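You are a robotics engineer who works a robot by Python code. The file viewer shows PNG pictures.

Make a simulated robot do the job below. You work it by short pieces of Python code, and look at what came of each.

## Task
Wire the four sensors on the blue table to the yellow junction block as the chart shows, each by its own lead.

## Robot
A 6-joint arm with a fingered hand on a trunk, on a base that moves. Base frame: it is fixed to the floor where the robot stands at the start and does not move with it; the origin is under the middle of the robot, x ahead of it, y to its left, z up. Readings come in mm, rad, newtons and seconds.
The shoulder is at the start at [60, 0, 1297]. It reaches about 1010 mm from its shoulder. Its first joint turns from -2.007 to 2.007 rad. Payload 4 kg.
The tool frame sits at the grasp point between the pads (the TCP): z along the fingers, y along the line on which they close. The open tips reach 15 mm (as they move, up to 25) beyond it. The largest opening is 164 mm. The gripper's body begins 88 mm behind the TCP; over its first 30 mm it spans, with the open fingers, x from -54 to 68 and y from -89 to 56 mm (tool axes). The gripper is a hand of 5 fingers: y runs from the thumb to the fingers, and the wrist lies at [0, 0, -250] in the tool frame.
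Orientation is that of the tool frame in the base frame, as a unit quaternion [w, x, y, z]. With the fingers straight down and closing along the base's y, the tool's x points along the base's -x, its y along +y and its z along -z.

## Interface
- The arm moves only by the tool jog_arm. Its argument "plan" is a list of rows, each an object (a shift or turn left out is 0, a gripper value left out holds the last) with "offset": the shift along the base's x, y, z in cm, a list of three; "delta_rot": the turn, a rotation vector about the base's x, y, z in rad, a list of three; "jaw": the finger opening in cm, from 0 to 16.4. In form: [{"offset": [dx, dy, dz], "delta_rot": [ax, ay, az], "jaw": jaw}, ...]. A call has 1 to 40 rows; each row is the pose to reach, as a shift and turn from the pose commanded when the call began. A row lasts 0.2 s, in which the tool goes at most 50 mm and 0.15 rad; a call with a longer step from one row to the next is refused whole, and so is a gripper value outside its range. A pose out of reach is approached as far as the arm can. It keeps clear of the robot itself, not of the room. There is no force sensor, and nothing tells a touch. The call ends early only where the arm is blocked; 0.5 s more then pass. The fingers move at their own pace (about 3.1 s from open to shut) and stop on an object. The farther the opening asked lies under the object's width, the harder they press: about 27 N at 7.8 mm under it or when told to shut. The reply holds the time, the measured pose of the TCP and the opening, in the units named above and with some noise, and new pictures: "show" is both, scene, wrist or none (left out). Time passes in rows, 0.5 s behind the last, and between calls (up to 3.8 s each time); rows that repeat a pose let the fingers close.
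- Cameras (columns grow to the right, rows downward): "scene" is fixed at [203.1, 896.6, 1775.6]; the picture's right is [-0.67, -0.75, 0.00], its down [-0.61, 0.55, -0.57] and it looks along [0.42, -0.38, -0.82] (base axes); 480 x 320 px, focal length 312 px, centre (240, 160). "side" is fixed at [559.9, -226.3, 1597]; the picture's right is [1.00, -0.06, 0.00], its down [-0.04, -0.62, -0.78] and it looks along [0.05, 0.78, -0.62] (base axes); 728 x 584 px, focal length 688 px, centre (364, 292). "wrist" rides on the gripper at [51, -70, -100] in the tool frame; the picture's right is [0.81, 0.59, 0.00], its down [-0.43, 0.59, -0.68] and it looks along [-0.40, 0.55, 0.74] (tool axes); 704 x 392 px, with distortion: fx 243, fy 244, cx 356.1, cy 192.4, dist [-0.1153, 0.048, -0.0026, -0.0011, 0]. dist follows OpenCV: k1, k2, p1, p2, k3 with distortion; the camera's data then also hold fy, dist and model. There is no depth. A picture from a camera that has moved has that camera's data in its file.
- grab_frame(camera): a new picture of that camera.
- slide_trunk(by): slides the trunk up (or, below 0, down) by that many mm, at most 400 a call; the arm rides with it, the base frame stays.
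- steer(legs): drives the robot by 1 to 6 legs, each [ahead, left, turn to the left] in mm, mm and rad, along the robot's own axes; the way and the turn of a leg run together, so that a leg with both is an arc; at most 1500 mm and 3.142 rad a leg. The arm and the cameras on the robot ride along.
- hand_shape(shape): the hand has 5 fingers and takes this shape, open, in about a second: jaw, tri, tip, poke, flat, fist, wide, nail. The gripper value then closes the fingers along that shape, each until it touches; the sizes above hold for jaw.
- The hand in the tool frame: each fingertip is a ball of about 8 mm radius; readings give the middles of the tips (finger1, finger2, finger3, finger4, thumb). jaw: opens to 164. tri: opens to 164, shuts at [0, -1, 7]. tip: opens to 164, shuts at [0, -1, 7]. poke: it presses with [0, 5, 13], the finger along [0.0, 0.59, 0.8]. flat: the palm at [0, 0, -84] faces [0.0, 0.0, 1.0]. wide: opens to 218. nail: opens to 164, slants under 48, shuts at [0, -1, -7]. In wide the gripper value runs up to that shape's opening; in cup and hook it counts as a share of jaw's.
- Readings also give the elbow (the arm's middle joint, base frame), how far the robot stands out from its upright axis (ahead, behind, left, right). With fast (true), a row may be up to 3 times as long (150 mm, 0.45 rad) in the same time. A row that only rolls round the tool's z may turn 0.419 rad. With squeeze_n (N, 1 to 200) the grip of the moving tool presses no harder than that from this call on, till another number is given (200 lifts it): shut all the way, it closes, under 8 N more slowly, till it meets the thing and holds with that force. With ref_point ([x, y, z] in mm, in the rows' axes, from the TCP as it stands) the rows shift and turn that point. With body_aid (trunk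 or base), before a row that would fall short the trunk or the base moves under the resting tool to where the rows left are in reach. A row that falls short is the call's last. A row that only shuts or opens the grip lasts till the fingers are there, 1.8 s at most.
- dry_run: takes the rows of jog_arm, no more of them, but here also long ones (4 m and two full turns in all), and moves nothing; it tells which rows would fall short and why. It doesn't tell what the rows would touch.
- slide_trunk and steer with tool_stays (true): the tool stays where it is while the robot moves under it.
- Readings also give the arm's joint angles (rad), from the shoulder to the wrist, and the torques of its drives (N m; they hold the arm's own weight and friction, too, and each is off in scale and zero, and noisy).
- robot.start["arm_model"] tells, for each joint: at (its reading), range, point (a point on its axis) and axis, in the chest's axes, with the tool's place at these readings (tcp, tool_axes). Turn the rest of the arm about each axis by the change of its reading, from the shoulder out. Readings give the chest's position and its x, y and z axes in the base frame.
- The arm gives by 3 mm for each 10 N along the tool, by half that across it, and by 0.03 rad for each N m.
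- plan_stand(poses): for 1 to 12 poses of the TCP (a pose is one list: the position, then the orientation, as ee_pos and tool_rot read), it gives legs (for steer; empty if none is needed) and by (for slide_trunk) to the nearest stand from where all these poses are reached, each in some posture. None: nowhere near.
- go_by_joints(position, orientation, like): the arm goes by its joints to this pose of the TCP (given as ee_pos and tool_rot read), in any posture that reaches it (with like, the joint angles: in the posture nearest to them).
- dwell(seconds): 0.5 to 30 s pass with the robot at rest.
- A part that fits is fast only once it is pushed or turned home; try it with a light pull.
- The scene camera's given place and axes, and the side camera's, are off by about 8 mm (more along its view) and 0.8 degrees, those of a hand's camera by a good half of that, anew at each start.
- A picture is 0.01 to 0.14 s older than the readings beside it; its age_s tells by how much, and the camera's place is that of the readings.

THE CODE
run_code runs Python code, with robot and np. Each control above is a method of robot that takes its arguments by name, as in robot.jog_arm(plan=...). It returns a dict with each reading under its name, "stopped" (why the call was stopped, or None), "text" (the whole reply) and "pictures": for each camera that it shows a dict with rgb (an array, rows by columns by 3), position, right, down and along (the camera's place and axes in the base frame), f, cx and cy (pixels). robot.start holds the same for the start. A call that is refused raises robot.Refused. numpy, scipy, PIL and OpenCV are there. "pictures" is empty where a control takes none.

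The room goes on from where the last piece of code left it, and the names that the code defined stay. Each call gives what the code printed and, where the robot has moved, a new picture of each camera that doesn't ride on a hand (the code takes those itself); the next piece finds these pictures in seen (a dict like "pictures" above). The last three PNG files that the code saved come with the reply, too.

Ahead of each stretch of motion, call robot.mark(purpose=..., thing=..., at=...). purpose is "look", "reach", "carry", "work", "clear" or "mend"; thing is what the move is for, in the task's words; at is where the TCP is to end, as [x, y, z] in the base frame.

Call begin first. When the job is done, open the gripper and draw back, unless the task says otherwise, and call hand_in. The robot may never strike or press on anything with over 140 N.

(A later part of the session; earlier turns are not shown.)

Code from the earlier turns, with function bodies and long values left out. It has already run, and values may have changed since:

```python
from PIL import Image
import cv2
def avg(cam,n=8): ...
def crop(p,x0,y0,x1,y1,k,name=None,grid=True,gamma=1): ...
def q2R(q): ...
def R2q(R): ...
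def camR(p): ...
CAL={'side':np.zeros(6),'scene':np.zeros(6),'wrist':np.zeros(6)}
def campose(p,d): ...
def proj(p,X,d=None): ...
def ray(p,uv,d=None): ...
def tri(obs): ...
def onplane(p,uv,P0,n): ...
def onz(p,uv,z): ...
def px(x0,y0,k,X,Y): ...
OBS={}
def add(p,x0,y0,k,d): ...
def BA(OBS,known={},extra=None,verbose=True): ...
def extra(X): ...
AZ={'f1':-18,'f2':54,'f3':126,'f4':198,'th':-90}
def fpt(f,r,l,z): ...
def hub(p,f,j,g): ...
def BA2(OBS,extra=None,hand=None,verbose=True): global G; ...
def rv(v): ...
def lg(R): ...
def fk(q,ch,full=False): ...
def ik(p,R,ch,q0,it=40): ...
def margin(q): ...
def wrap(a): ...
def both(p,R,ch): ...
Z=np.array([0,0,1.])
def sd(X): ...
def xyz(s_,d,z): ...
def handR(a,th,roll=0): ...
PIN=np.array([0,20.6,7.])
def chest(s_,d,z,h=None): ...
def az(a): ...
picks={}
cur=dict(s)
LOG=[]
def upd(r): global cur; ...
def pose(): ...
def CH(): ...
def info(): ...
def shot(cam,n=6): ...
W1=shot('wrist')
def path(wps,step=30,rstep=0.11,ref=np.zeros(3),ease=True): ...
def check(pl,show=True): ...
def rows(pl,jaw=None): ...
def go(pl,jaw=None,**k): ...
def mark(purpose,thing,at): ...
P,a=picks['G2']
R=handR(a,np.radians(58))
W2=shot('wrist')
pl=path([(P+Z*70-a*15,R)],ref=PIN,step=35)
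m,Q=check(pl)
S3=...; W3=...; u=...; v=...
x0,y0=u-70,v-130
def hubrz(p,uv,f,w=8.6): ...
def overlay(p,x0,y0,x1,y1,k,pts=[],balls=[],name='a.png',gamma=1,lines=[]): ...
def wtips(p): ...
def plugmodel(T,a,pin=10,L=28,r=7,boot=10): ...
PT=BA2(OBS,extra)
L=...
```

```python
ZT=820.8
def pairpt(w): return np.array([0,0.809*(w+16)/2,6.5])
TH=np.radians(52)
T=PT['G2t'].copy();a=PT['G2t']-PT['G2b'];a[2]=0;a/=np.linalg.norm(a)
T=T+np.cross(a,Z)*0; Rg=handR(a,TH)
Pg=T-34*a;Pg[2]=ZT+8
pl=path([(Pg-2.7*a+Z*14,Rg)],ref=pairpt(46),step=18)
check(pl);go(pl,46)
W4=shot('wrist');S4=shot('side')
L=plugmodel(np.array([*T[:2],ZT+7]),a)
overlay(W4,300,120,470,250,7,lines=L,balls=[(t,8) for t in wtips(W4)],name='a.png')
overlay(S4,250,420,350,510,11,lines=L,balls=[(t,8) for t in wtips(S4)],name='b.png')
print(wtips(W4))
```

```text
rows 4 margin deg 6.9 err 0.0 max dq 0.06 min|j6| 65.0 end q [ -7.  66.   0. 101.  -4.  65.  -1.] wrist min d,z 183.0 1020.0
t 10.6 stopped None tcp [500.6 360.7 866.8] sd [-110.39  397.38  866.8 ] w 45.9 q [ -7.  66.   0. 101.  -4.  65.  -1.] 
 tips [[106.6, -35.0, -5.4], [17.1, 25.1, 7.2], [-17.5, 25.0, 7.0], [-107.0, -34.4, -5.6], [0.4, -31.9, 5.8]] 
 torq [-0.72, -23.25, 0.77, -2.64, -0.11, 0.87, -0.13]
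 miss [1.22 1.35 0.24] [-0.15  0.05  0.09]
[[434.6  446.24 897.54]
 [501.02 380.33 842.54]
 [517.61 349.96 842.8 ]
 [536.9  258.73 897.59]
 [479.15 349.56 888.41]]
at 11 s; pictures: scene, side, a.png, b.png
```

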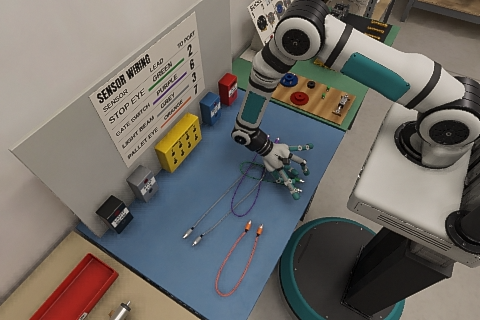

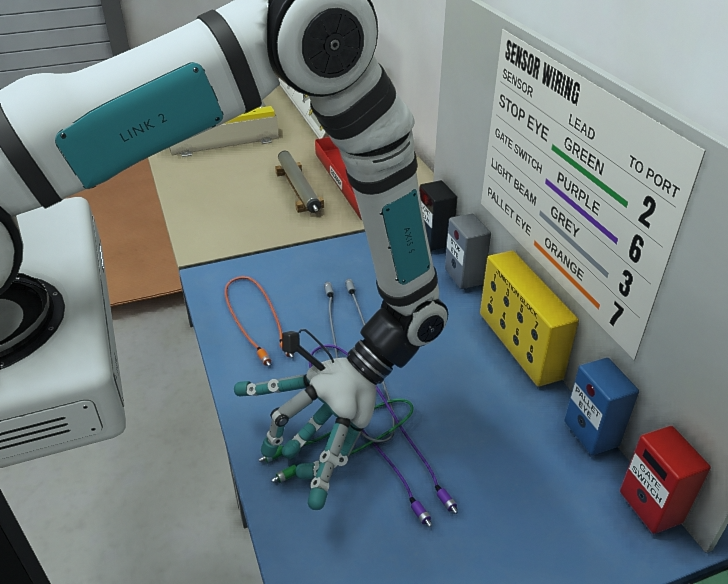

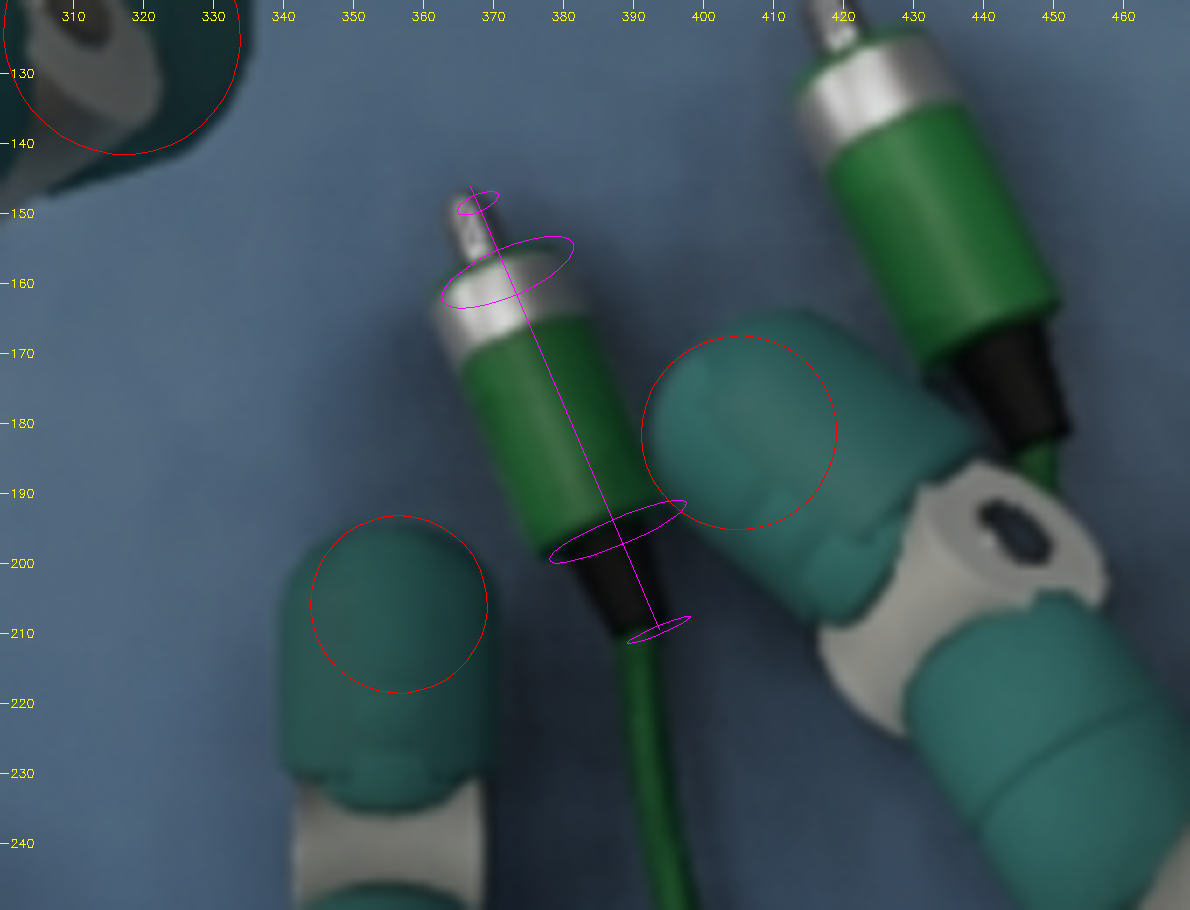

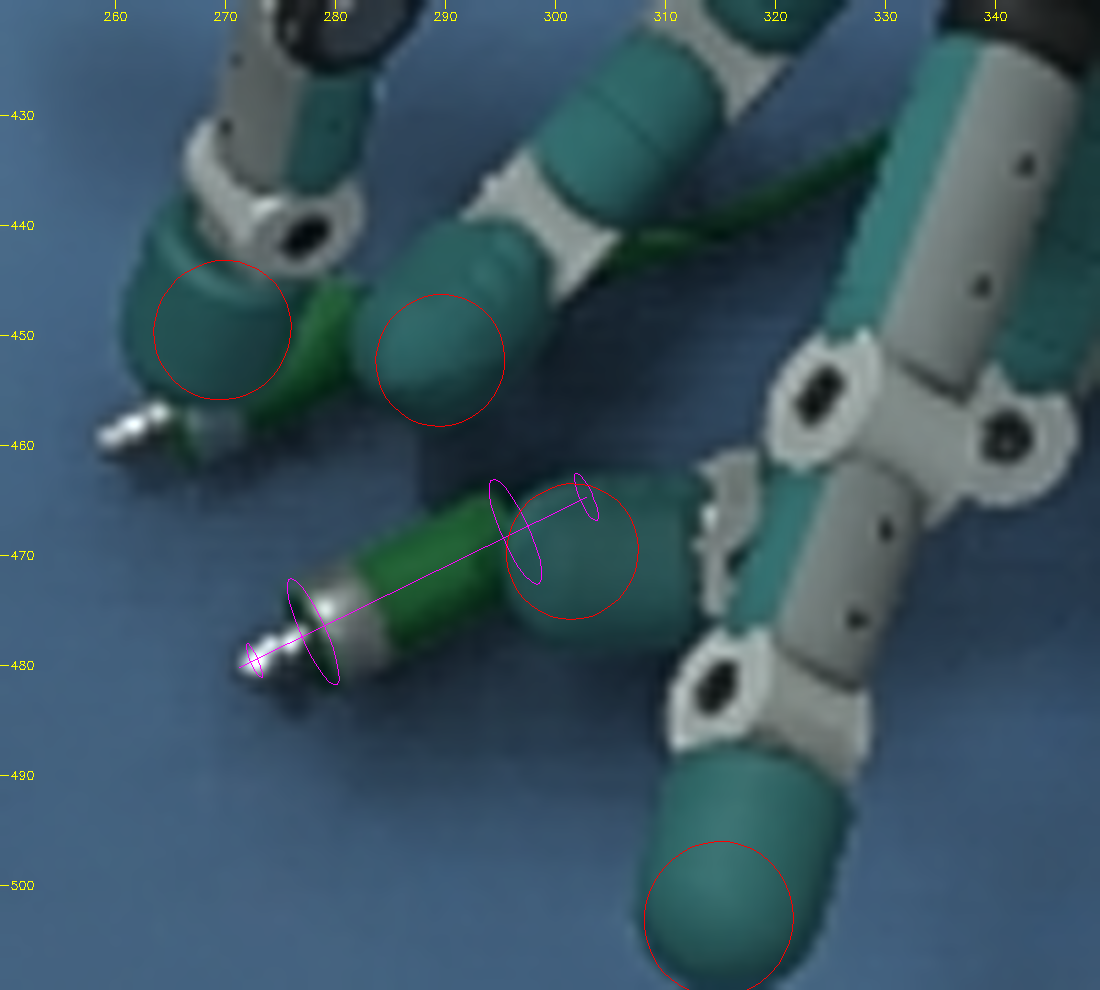

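```python
T=onz(W4,px(300,120,7,461,193),ZT+7);b=onz(W4,px(300,120,7,637,637),ZT+7);a2=(T-b)/np.linalg.norm(T-b);print(T,b,np.linalg.norm(T-b),a2,a)
def rel(offs,jaw=None,rot=None,**k):
    pl=[]
    for i,o in enumerate(offs):
        r={'offset':[float(v)/10 for v in o]}
        if rot is not None: r['delta_rot']=[float(v) for v in rot[i]]
        if jaw is not None: r['jaw']=float(jaw[i] if hasattr(jaw,'__len__') else jaw)/10
        pl.append(r)
    r=upd(robot.jog_arm(plan=pl,**k));info();return r
def pairw():
    e,R=pose();t=np.array(cur['fingertips']);return e+R@((t[1]+t[2])/2)
Pg=T-34.3*a2;Pg[2]=ZT+10
e,R=pose();d=Pg-2.7*a2-(e+R@pairpt(46));print(d)
rel([d*.6,d]);print(pairw())
```

```text
[476.9  345.84 827.8 ] [519.29 367.56 827.8 ] 47.62833196063579 [-0.89 -0.46  0.  ] [-0.88 -0.48  0.  ]
[  0.18  -2.85 -12.22]
t 11.4 stopped None tcp [500.9 358.1 853.4] sd [-112.97  397.86  853.4 ] w 46.1 q [ -7.  68.   0. 100.  -4.  65.  -1.] 
 tips [[106.6, -35.0, -5.4], [18.3, 24.5, 6.2], [-17.5, 25.0, 7.0], [-107.0, -34.4, -5.6], [0.4, -31.9, 5.8]] 
 torq [-0.6, -23.16, 0.85, -2.42, -0.15, 0.73, -0.1]
[509.52 363.26 829.83]
at 11 s; pictures: scene, side
```

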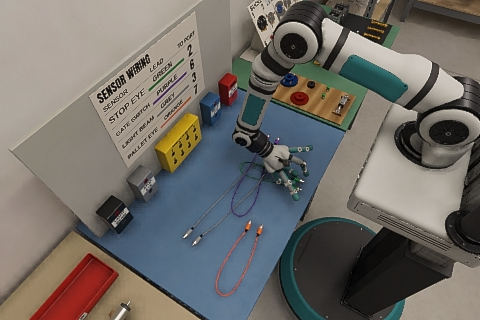

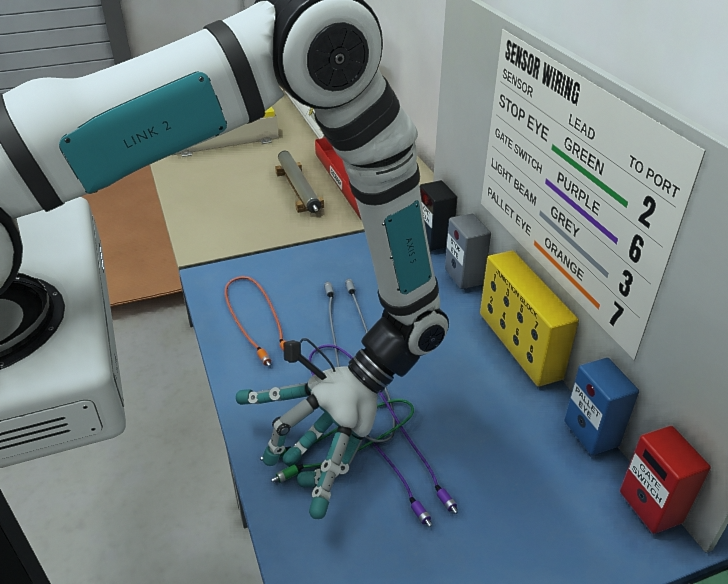

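```python
def look(T=None,a=None,k=7,sidebox=45):
    W=shot('wrist');S=shot('side')
    L=plugmodel(T,a) if T is not None else []
    overlay(W,300,100,470,250,k,lines=L,balls=[(t,8) for t in wtips(W)],name='a.png')
    u,v=proj(S,pairw()).astype(int)
    overlay(S,max(u-sidebox,0),max(v-sidebox,0),u+sidebox,v+sidebox,11,lines=L,balls=[(t,8) for t in wtips(S)],name='b.png')
    return W,S
rel([[0,0,-1.8],[0,0,-3.6]],jaw=[42,38]);print(pairw())
W5,S5=look(T,a2)
```

```text
t 12.3 stopped None tcp [499.7 357.4 849.1] sd [-113.29  399.21  849.1 ] w 37.4 q [-7. 68.  0. 99. -4. 64. -1.] 
 tips [[108.2, -35.1, -6.5], [8.9, 12.3, 0.9], [-9.0, 12.1, 1.0], [-107.7, -35.0, -6.9], [-0.3, -13.1, -0.7]] 
 torq [-0.88, -22.98, 0.78, -3.29, -0.06, 1.03, -0.03]
[505.65 360.6  838.89]
at 12 s; pictures: scene, side, a.png, b.png
```

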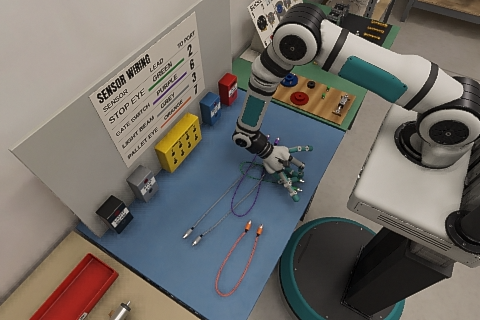

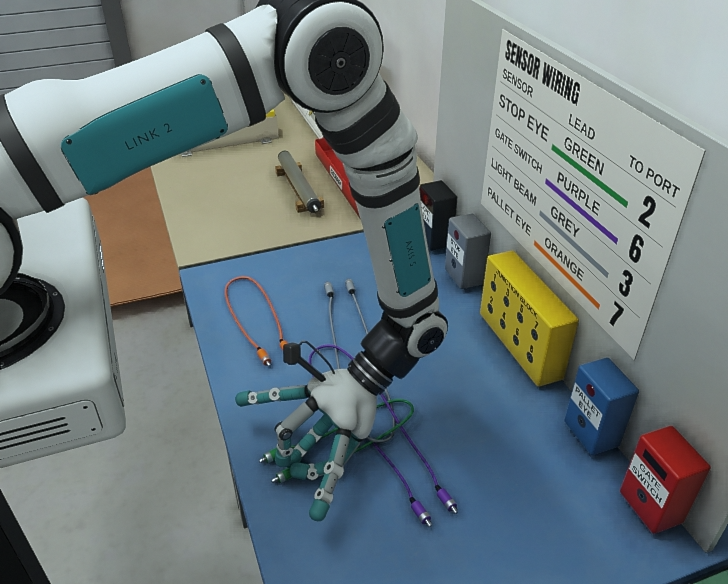

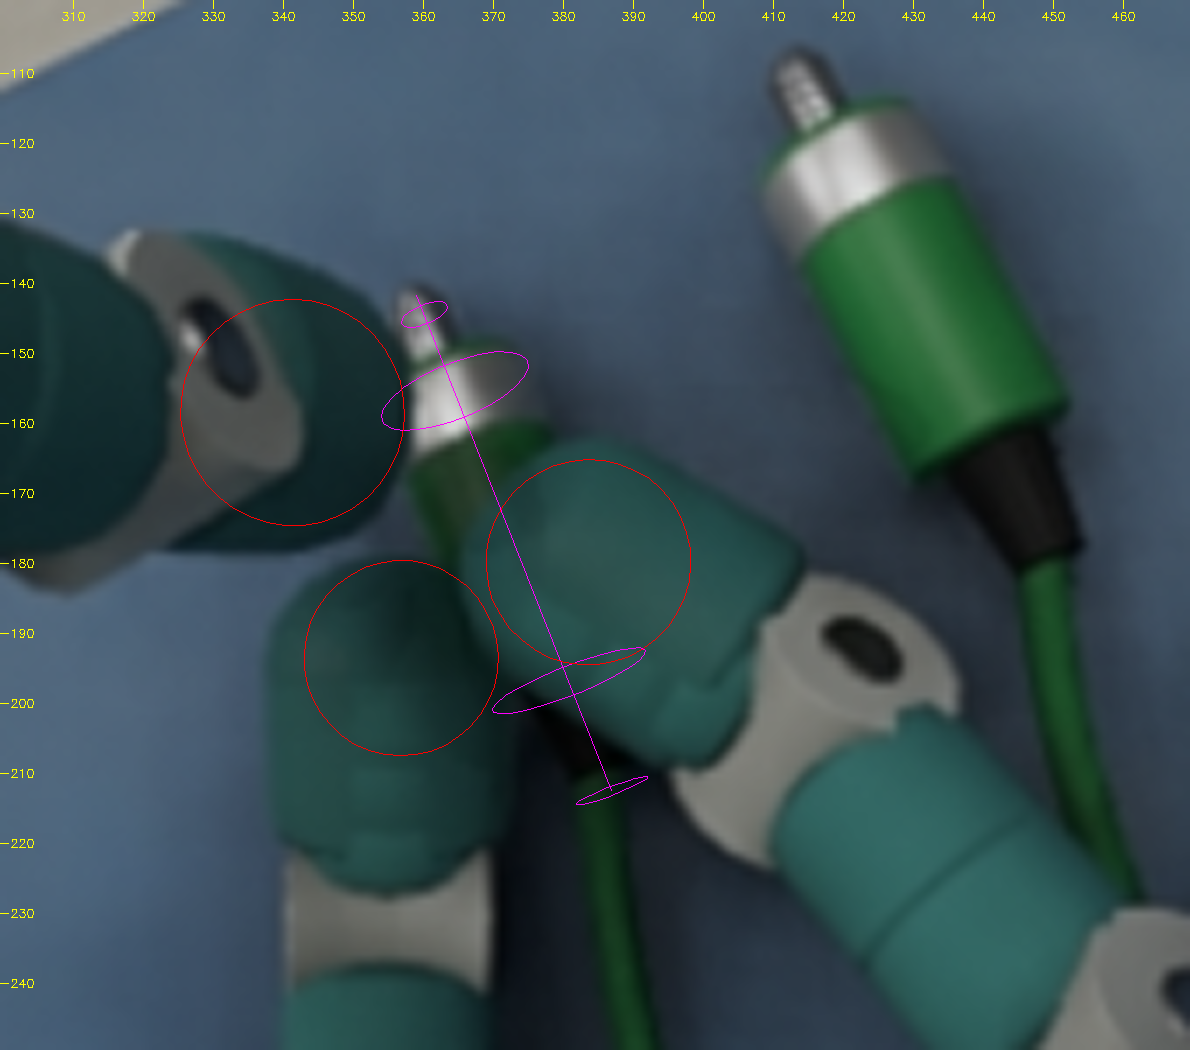

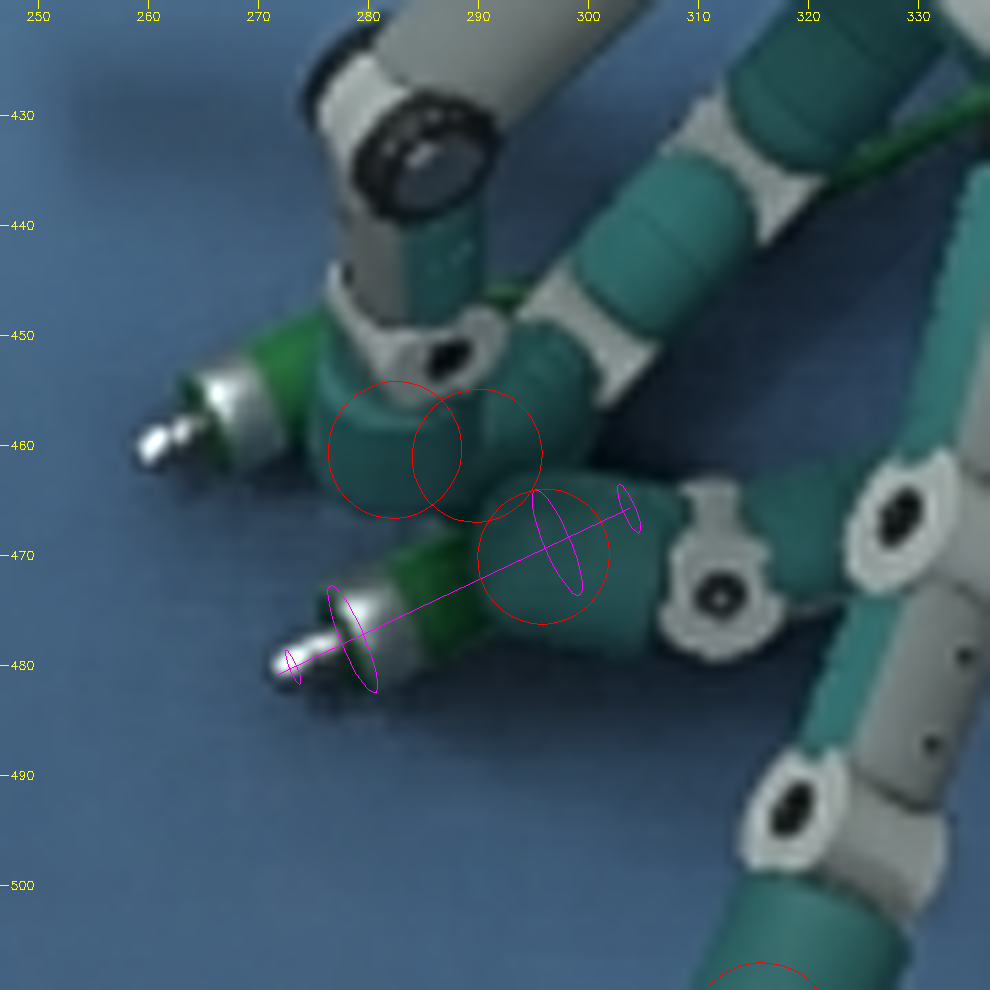

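```python
print(cur['text']);print(LOG[-2]['text'])
crop(W5,0,0,704,392,2,'a.png')
crop(S5,220,350,400,530,6,'b.png')
```

```text
time_s: 12.3
ee_pos: [499.7, 357.4, 849.1]
tool_rot: [-0.225, 0.459, 0.773, -0.377]
width: 37.4
shape: tri
fingertips: [[108.2, -35.1, -6.5], [8.9, 12.3, 0.9], [-9.0, 12.1, 1.0], [-107.7, -35.0, -6.9], [-0.3, -13.1, -0.7]]
joint angles: [-0.117, 1.192, 0.0, 1.731, -0.07, 1.124, -0.021]
joint torques: [-0.88, -22.98, 0.78, -3.29, -0.06, 1.03, -0.03]
elbow: [561.4, 400.8, 1390.2]
joints allow a turn about the tool's z of: [2.967, -2.967]
trunk travel left (down, up): [-825.0, 165.0]
robot x, y, heading: [186.5, 244.5, 0.298]
stands out: [587.0, 341.0, 315.0, 308.0]
chest position: [190.3, 246.2, 1296.6]
chest axes: [[0.9556, 0.2947, -0.0018], [-0.2947, 0.9556, -0.0011], [0.0014, 0.0016, 1.0]]
time_s: 11.4
ee_pos: [500.9, 358.1, 853.4]
tool_rot: [-0.224, 0.459, 0.773, -0.377]
width: 46.1
shape: tri
fingertips: [[106.6, -35.0, -5.4], [18.3, 24.5, 6.2], [-17.5, 25.0, 7.0], [-107.0, -34.4, -5.6], [0.4, -31.9, 5.8]]
joint angles: [-0.115, 1.182, 0.0, 1.738, -0.07, 1.127, -0.023]
joint torques: [-0.6, -23.16, 0.85, -2.42, -0.15, 0.73, -0.1]
elbow: [556.7, 399.8, 1392.8]
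joints allow a turn about the tool's z of: [2.967, -2.967]
trunk travel left (down, up): [-825.0, 165.0]
robot x, y, heading: [186.5, 244.5, 0.298]
stands out: [587.0, 341.0, 315.0, 308.0]
chest position: [190.3, 246.2, 1296.7]
chest axes: [[0.9556, 0.2947, -0.0018], [-0.2947, 0.9556, -0.0011], [0.0014, 0.0016, 1.0]]
at 12 s; pictures: a.png, b.png
```

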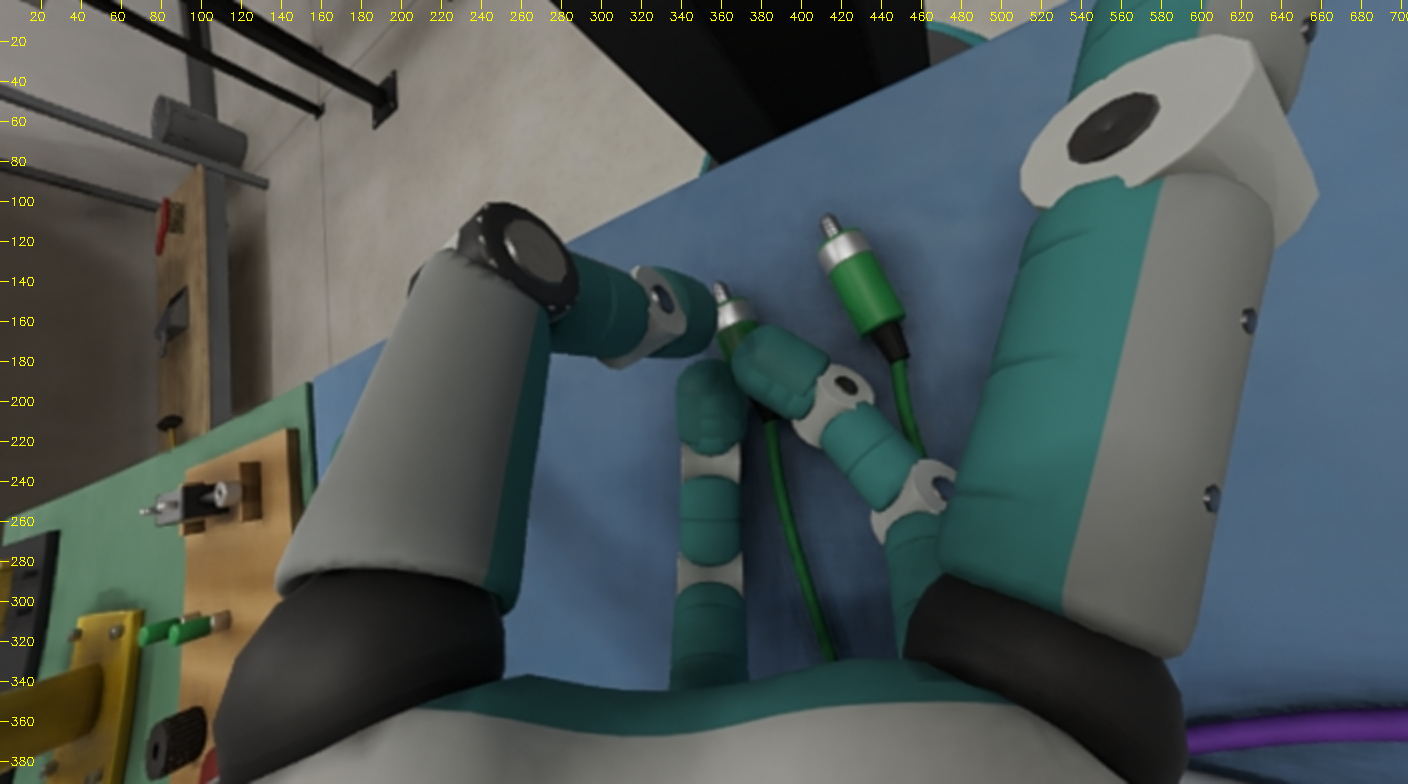

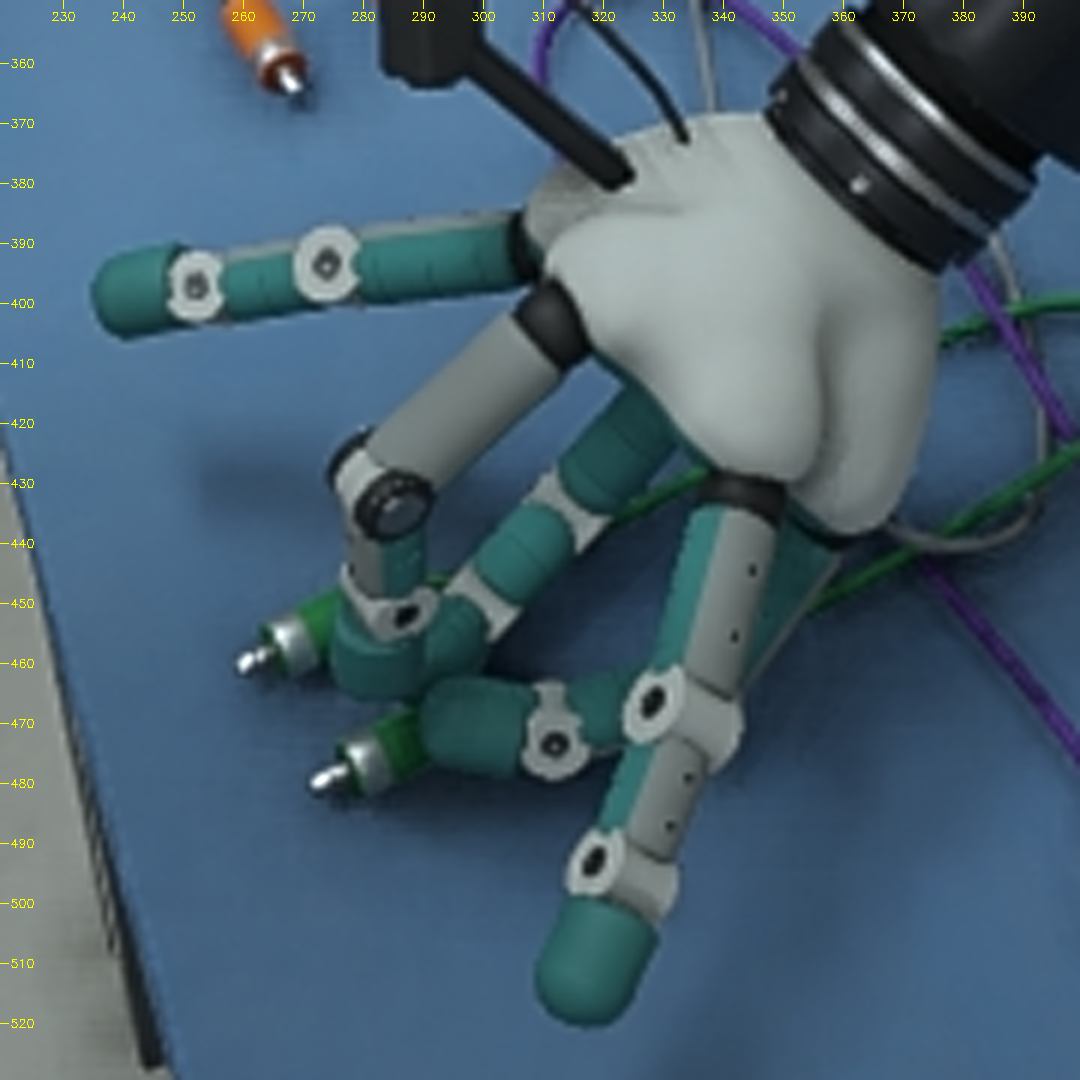

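```python
for f,j,XY in[('th','pip',(400,508)),('th','dip',(405,615)),('f3','dip',(555,745)),('f1','pip',(327,265)),('f1','dip',(197,287)),('f4','pip',(653,703)),('f4','dip',(595,860))]:
    print(f,j,hubrz(S5,px(220,350,6,*XY),f))
for f,j,XY in[('th','pip',(537,252)),('th','dip',(662,298)),('f2','dip',(846,385)),('f1','pip',(1114,128))]:
    print(f,j,hubrz(W5,px(0,0,2,*XY),f))
print('w46')
for f,j,XY in[('th','dip',(306,237)),('f3','pip',(1005,438)),('f4','pip',(820,393)),('f4','dip',(715,688))]:
    print(f,j,hubrz(S4,px(250,420,11,*XY),f))
print(hubrz(W4,px(300,120,7,1015,533),'f2'))
crop(W4,0,0,704,392,2,'a.png')
```

```text
th pip [ 54.9  -40.73]
th dip [ 28.67 -18.41]
f3 dip [ 32.44 -11.36]
f1 pip [ 78.75 -51.36]
f1 dip [ 99.4  -25.22]
f4 pip [ 81.11 -53.44]
f4 dip [101.34 -26.63]
th pip [ 54.4  -39.79]
th dip [ 29.6 -20.5]
f2 dip [ 31.79 -12.18]
f1 pip [ 78.66 -50.9 ]
w46
th dip [ 43.03 -13.36]
f3 pip [ 58.56 -39.68]
f4 pip [ 74.84 -48.23]
f4 dip [ 96.5  -21.28]
[46.35 -9.01]
at 12 s; pictures: a.png
```

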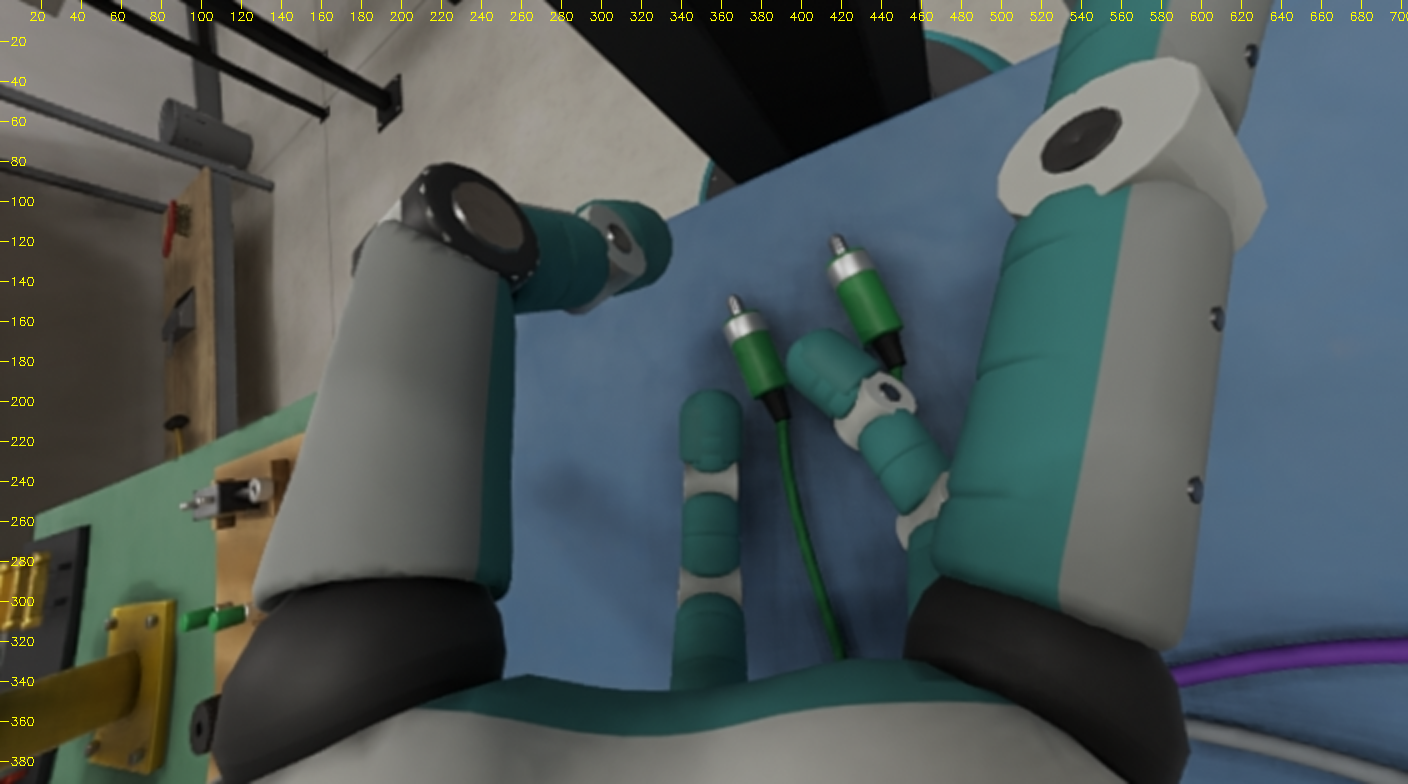

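```python
mark('mend','green lead',pose()[0]+Z*10)
rel([[0,0,7],[0,0,12],[0,0,12]],jaw=[42,42,42]);print(pairw())
W6,S6=look(T,a2)
```

```text
t 13.2 stopped None tcp [499.9 357.8 862.5] sd [-112.96  398.9   862.5 ] w 42.5 q [ -7.  66.   0. 101.  -4.  65.  -1.] 
 tips [[112.8, -35.8, -11.2], [16.6, 24.1, 5.8], [-16.6, 23.8, 6.2], [-111.3, -36.0, -11.1], [-0.4, -29.2, 7.8]] 
 torq [-0.59, -23.39, 0.89, -2.93, -0.1, 1.0, -0.11]
[508.66 362.61 839.92]
at 13 s; pictures: scene, side, a.png, b.png
```

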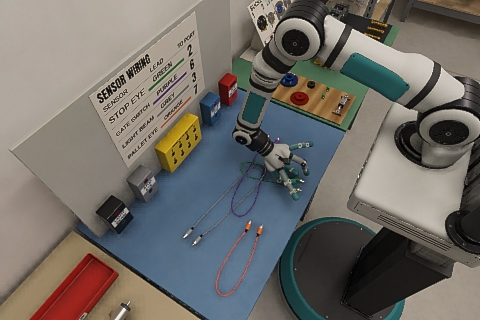

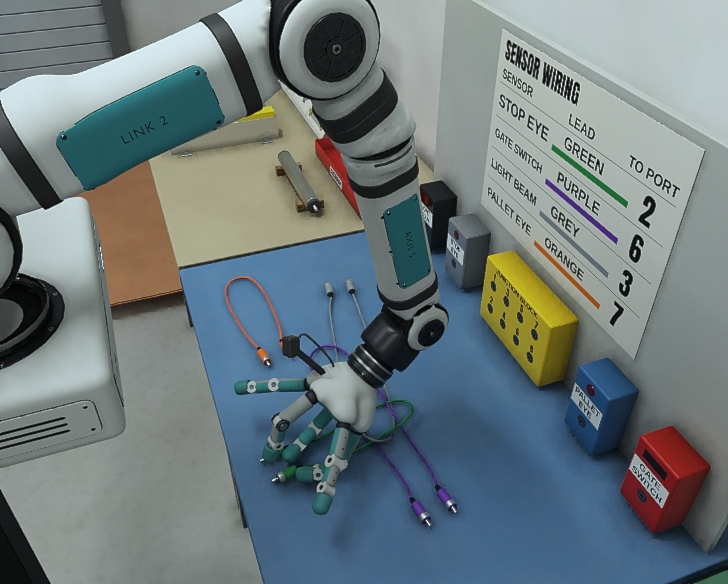

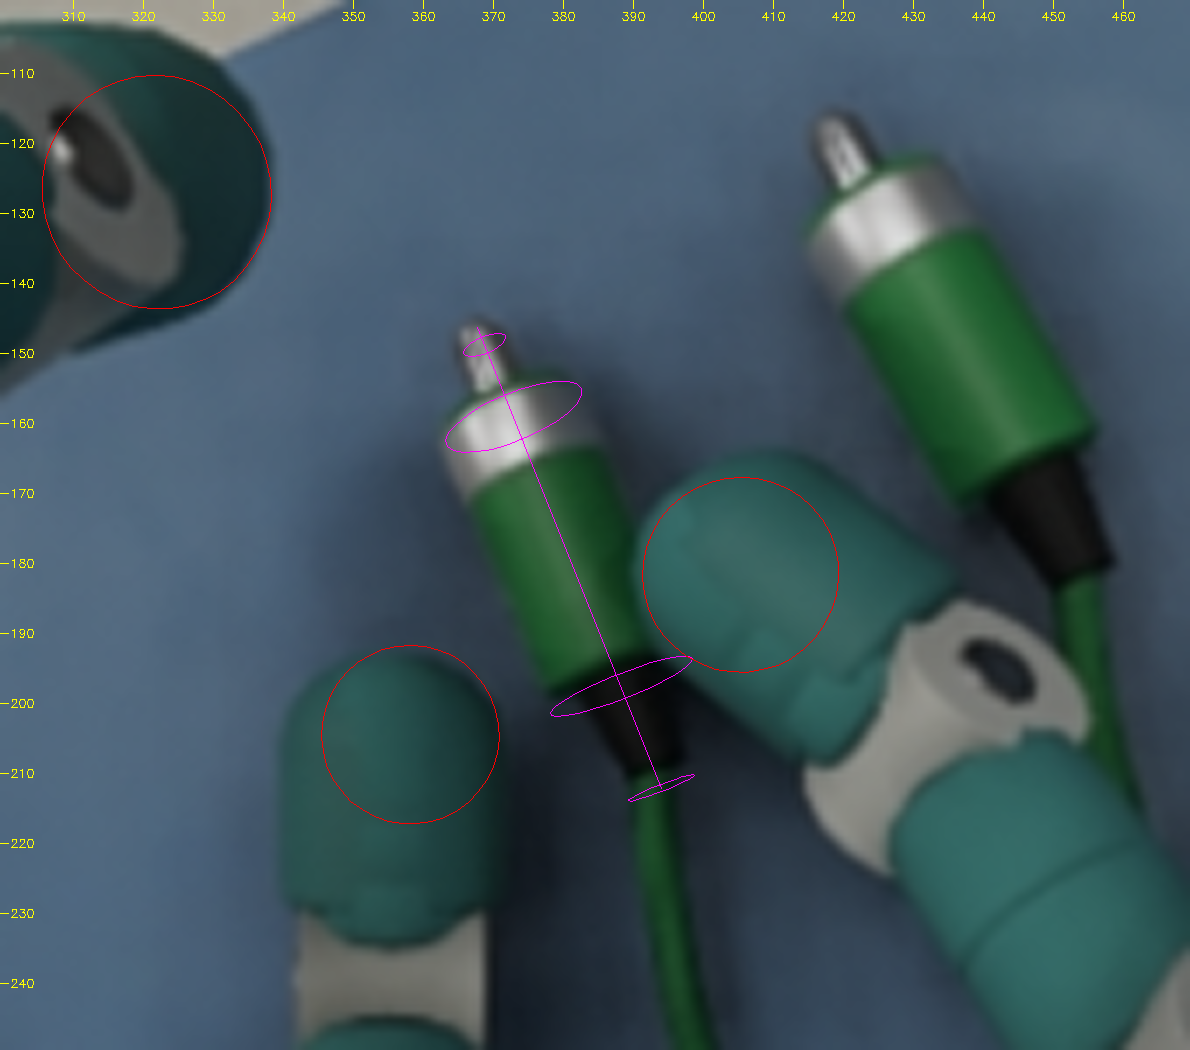

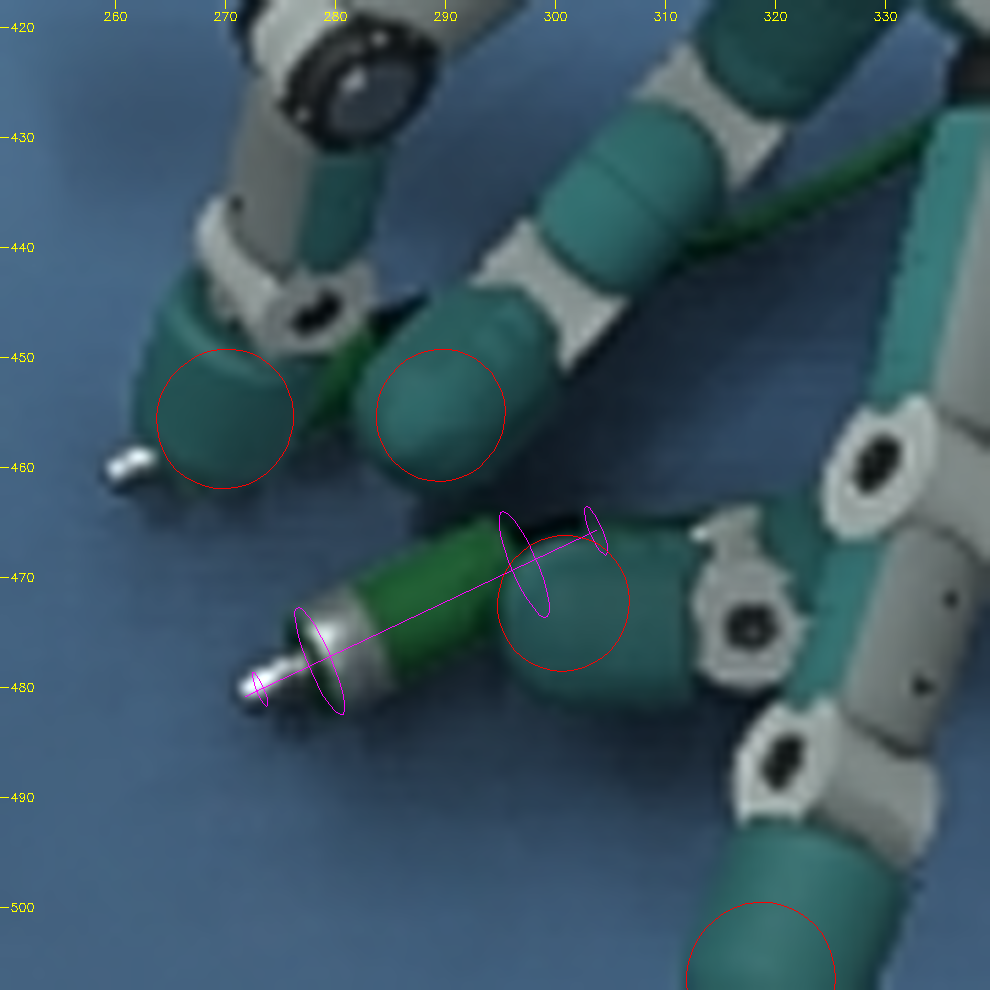

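```python
mark('reach','green lead',pose()[0]-Z*12.6)
d=a2*1.5-Z*12.8
rel([d*.55,d*.85,d]);print(pairw())
W7,S7=look(T,a2)
```

```text
t 14.2 stopped None tcp [500.4 358.6 851.2] sd [-112.34  398.19  851.2 ] w 42.0 q [ -7.  68.   0. 100.  -4.  64.  -1.] 
 tips [[112.8, -35.8, -11.2], [16.8, 22.5, 5.9], [-17.0, 22.5, 5.9], [-111.3, -36.0, -11.1], [-0.4, -29.2, 7.8]] 
 torq [-1.04, -21.4, 0.82, -2.16, 0.05, 0.16, -0.08]
[508.59 362.96 829.87]
at 14 s; pictures: scene, side, a.png, b.png
```

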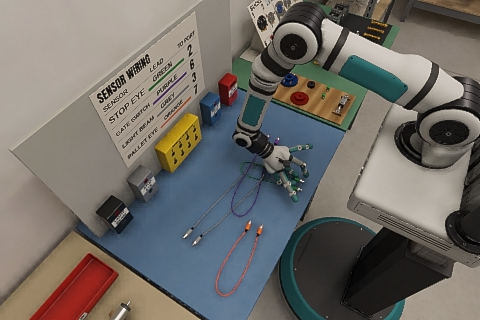

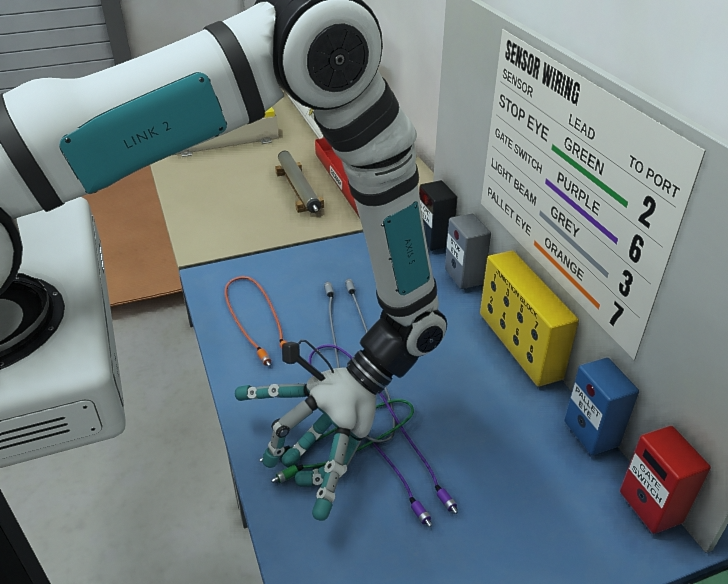

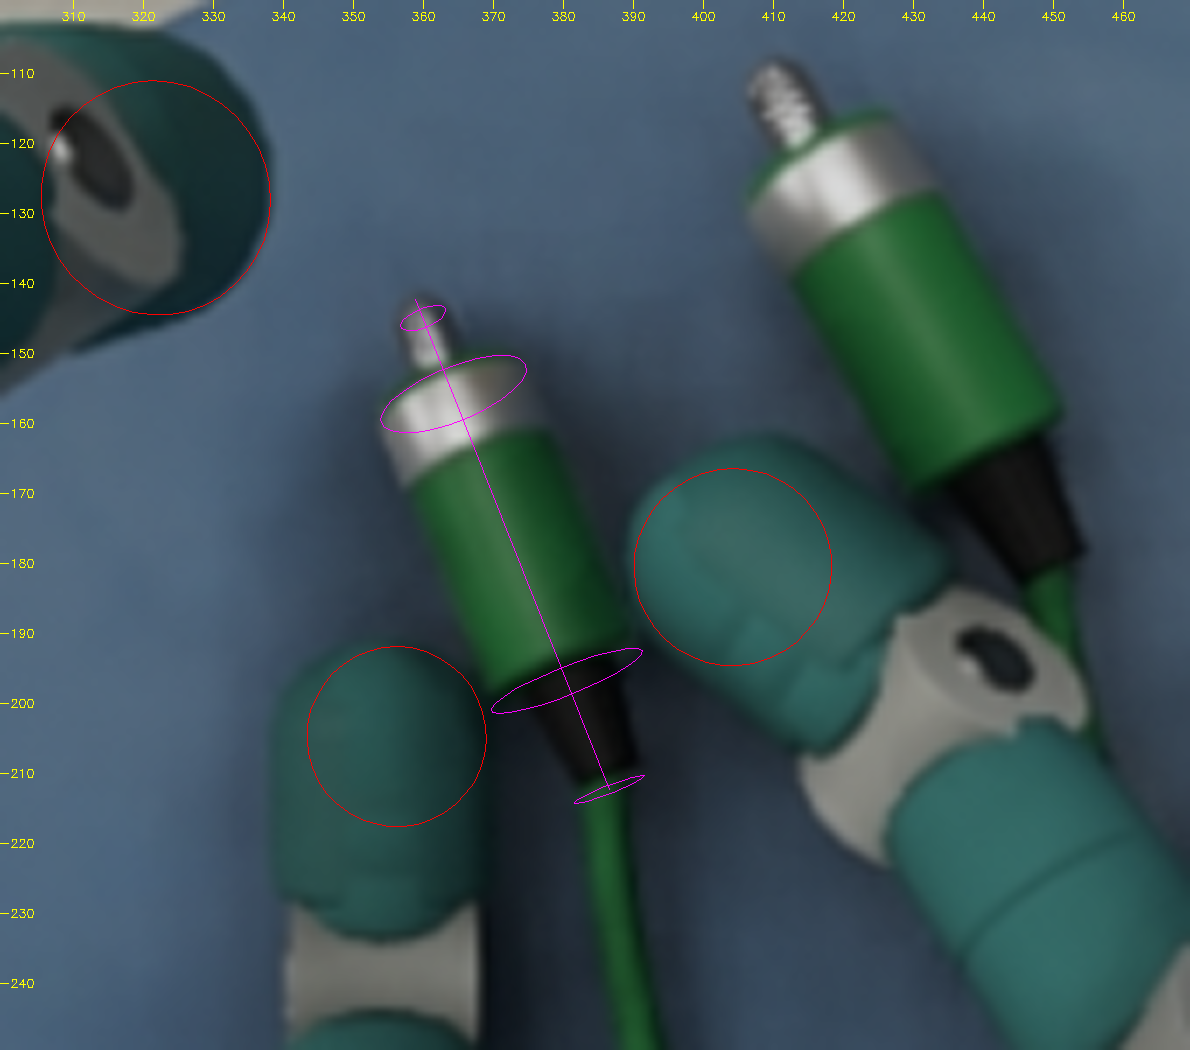

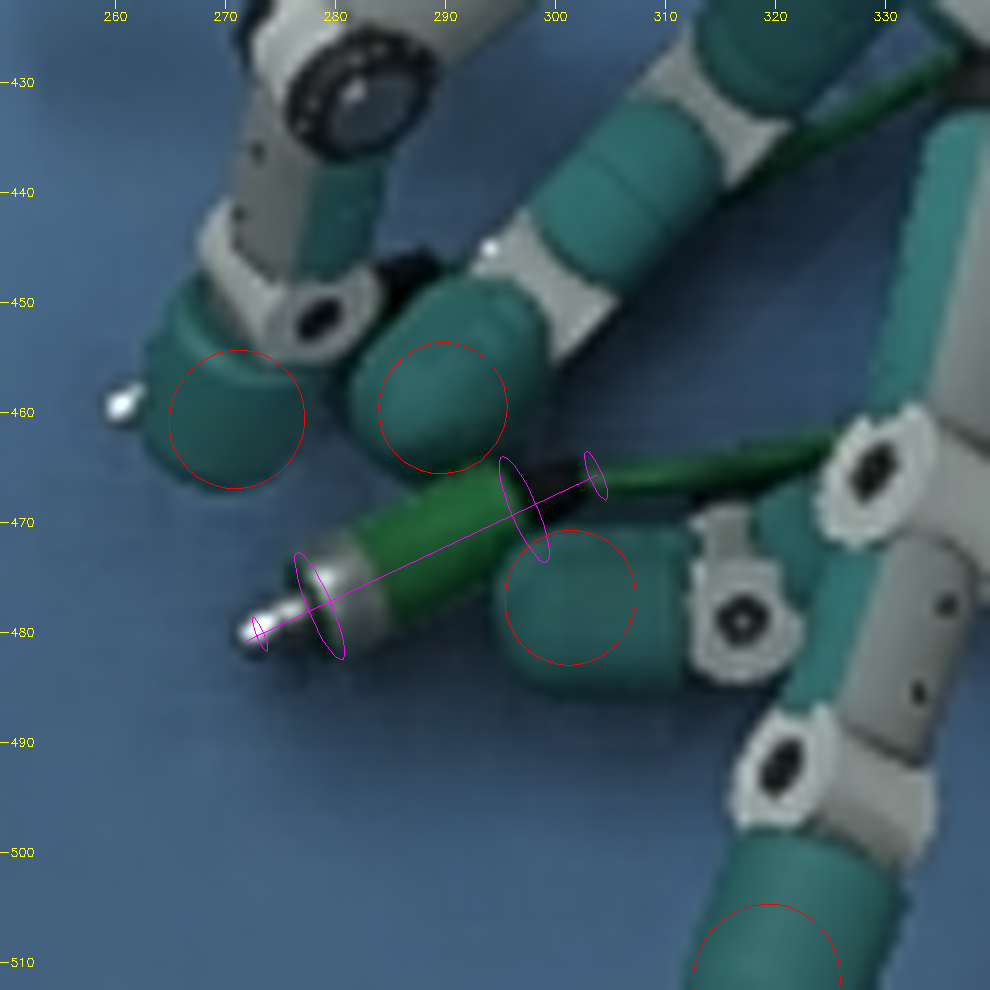

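```python
d=a2*2.5-Z*1.8
rel([d,d,d-Z*.7,d-Z*.7,d-Z*.7],jaw=[42,42,0,0,0],squeeze_n=10);print(pairw())
W8,S8=look(T,a2)
```

```text
t 17.1 stopped None tcp [495.5 357.2 847.9] sd [-112.26  403.28  847.9 ] w 0.0 q [ -7.  69.   0. 100.  -4.  64.  -1.] 
 tips [[100.9, -32.9, -2.1], [7.3, 2.2, 9.7], [-7.5, 4.2, 6.8], [-101.5, -32.9, -2.7], [-0.6, -5.0, 6.0]] 
 torq [-0.7, -22.8, 0.78, -3.24, -0.24, 0.47, -0.1]
[491.53 354.95 840.32]
at 17 s; pictures: scene, side, a.png, b.png
```

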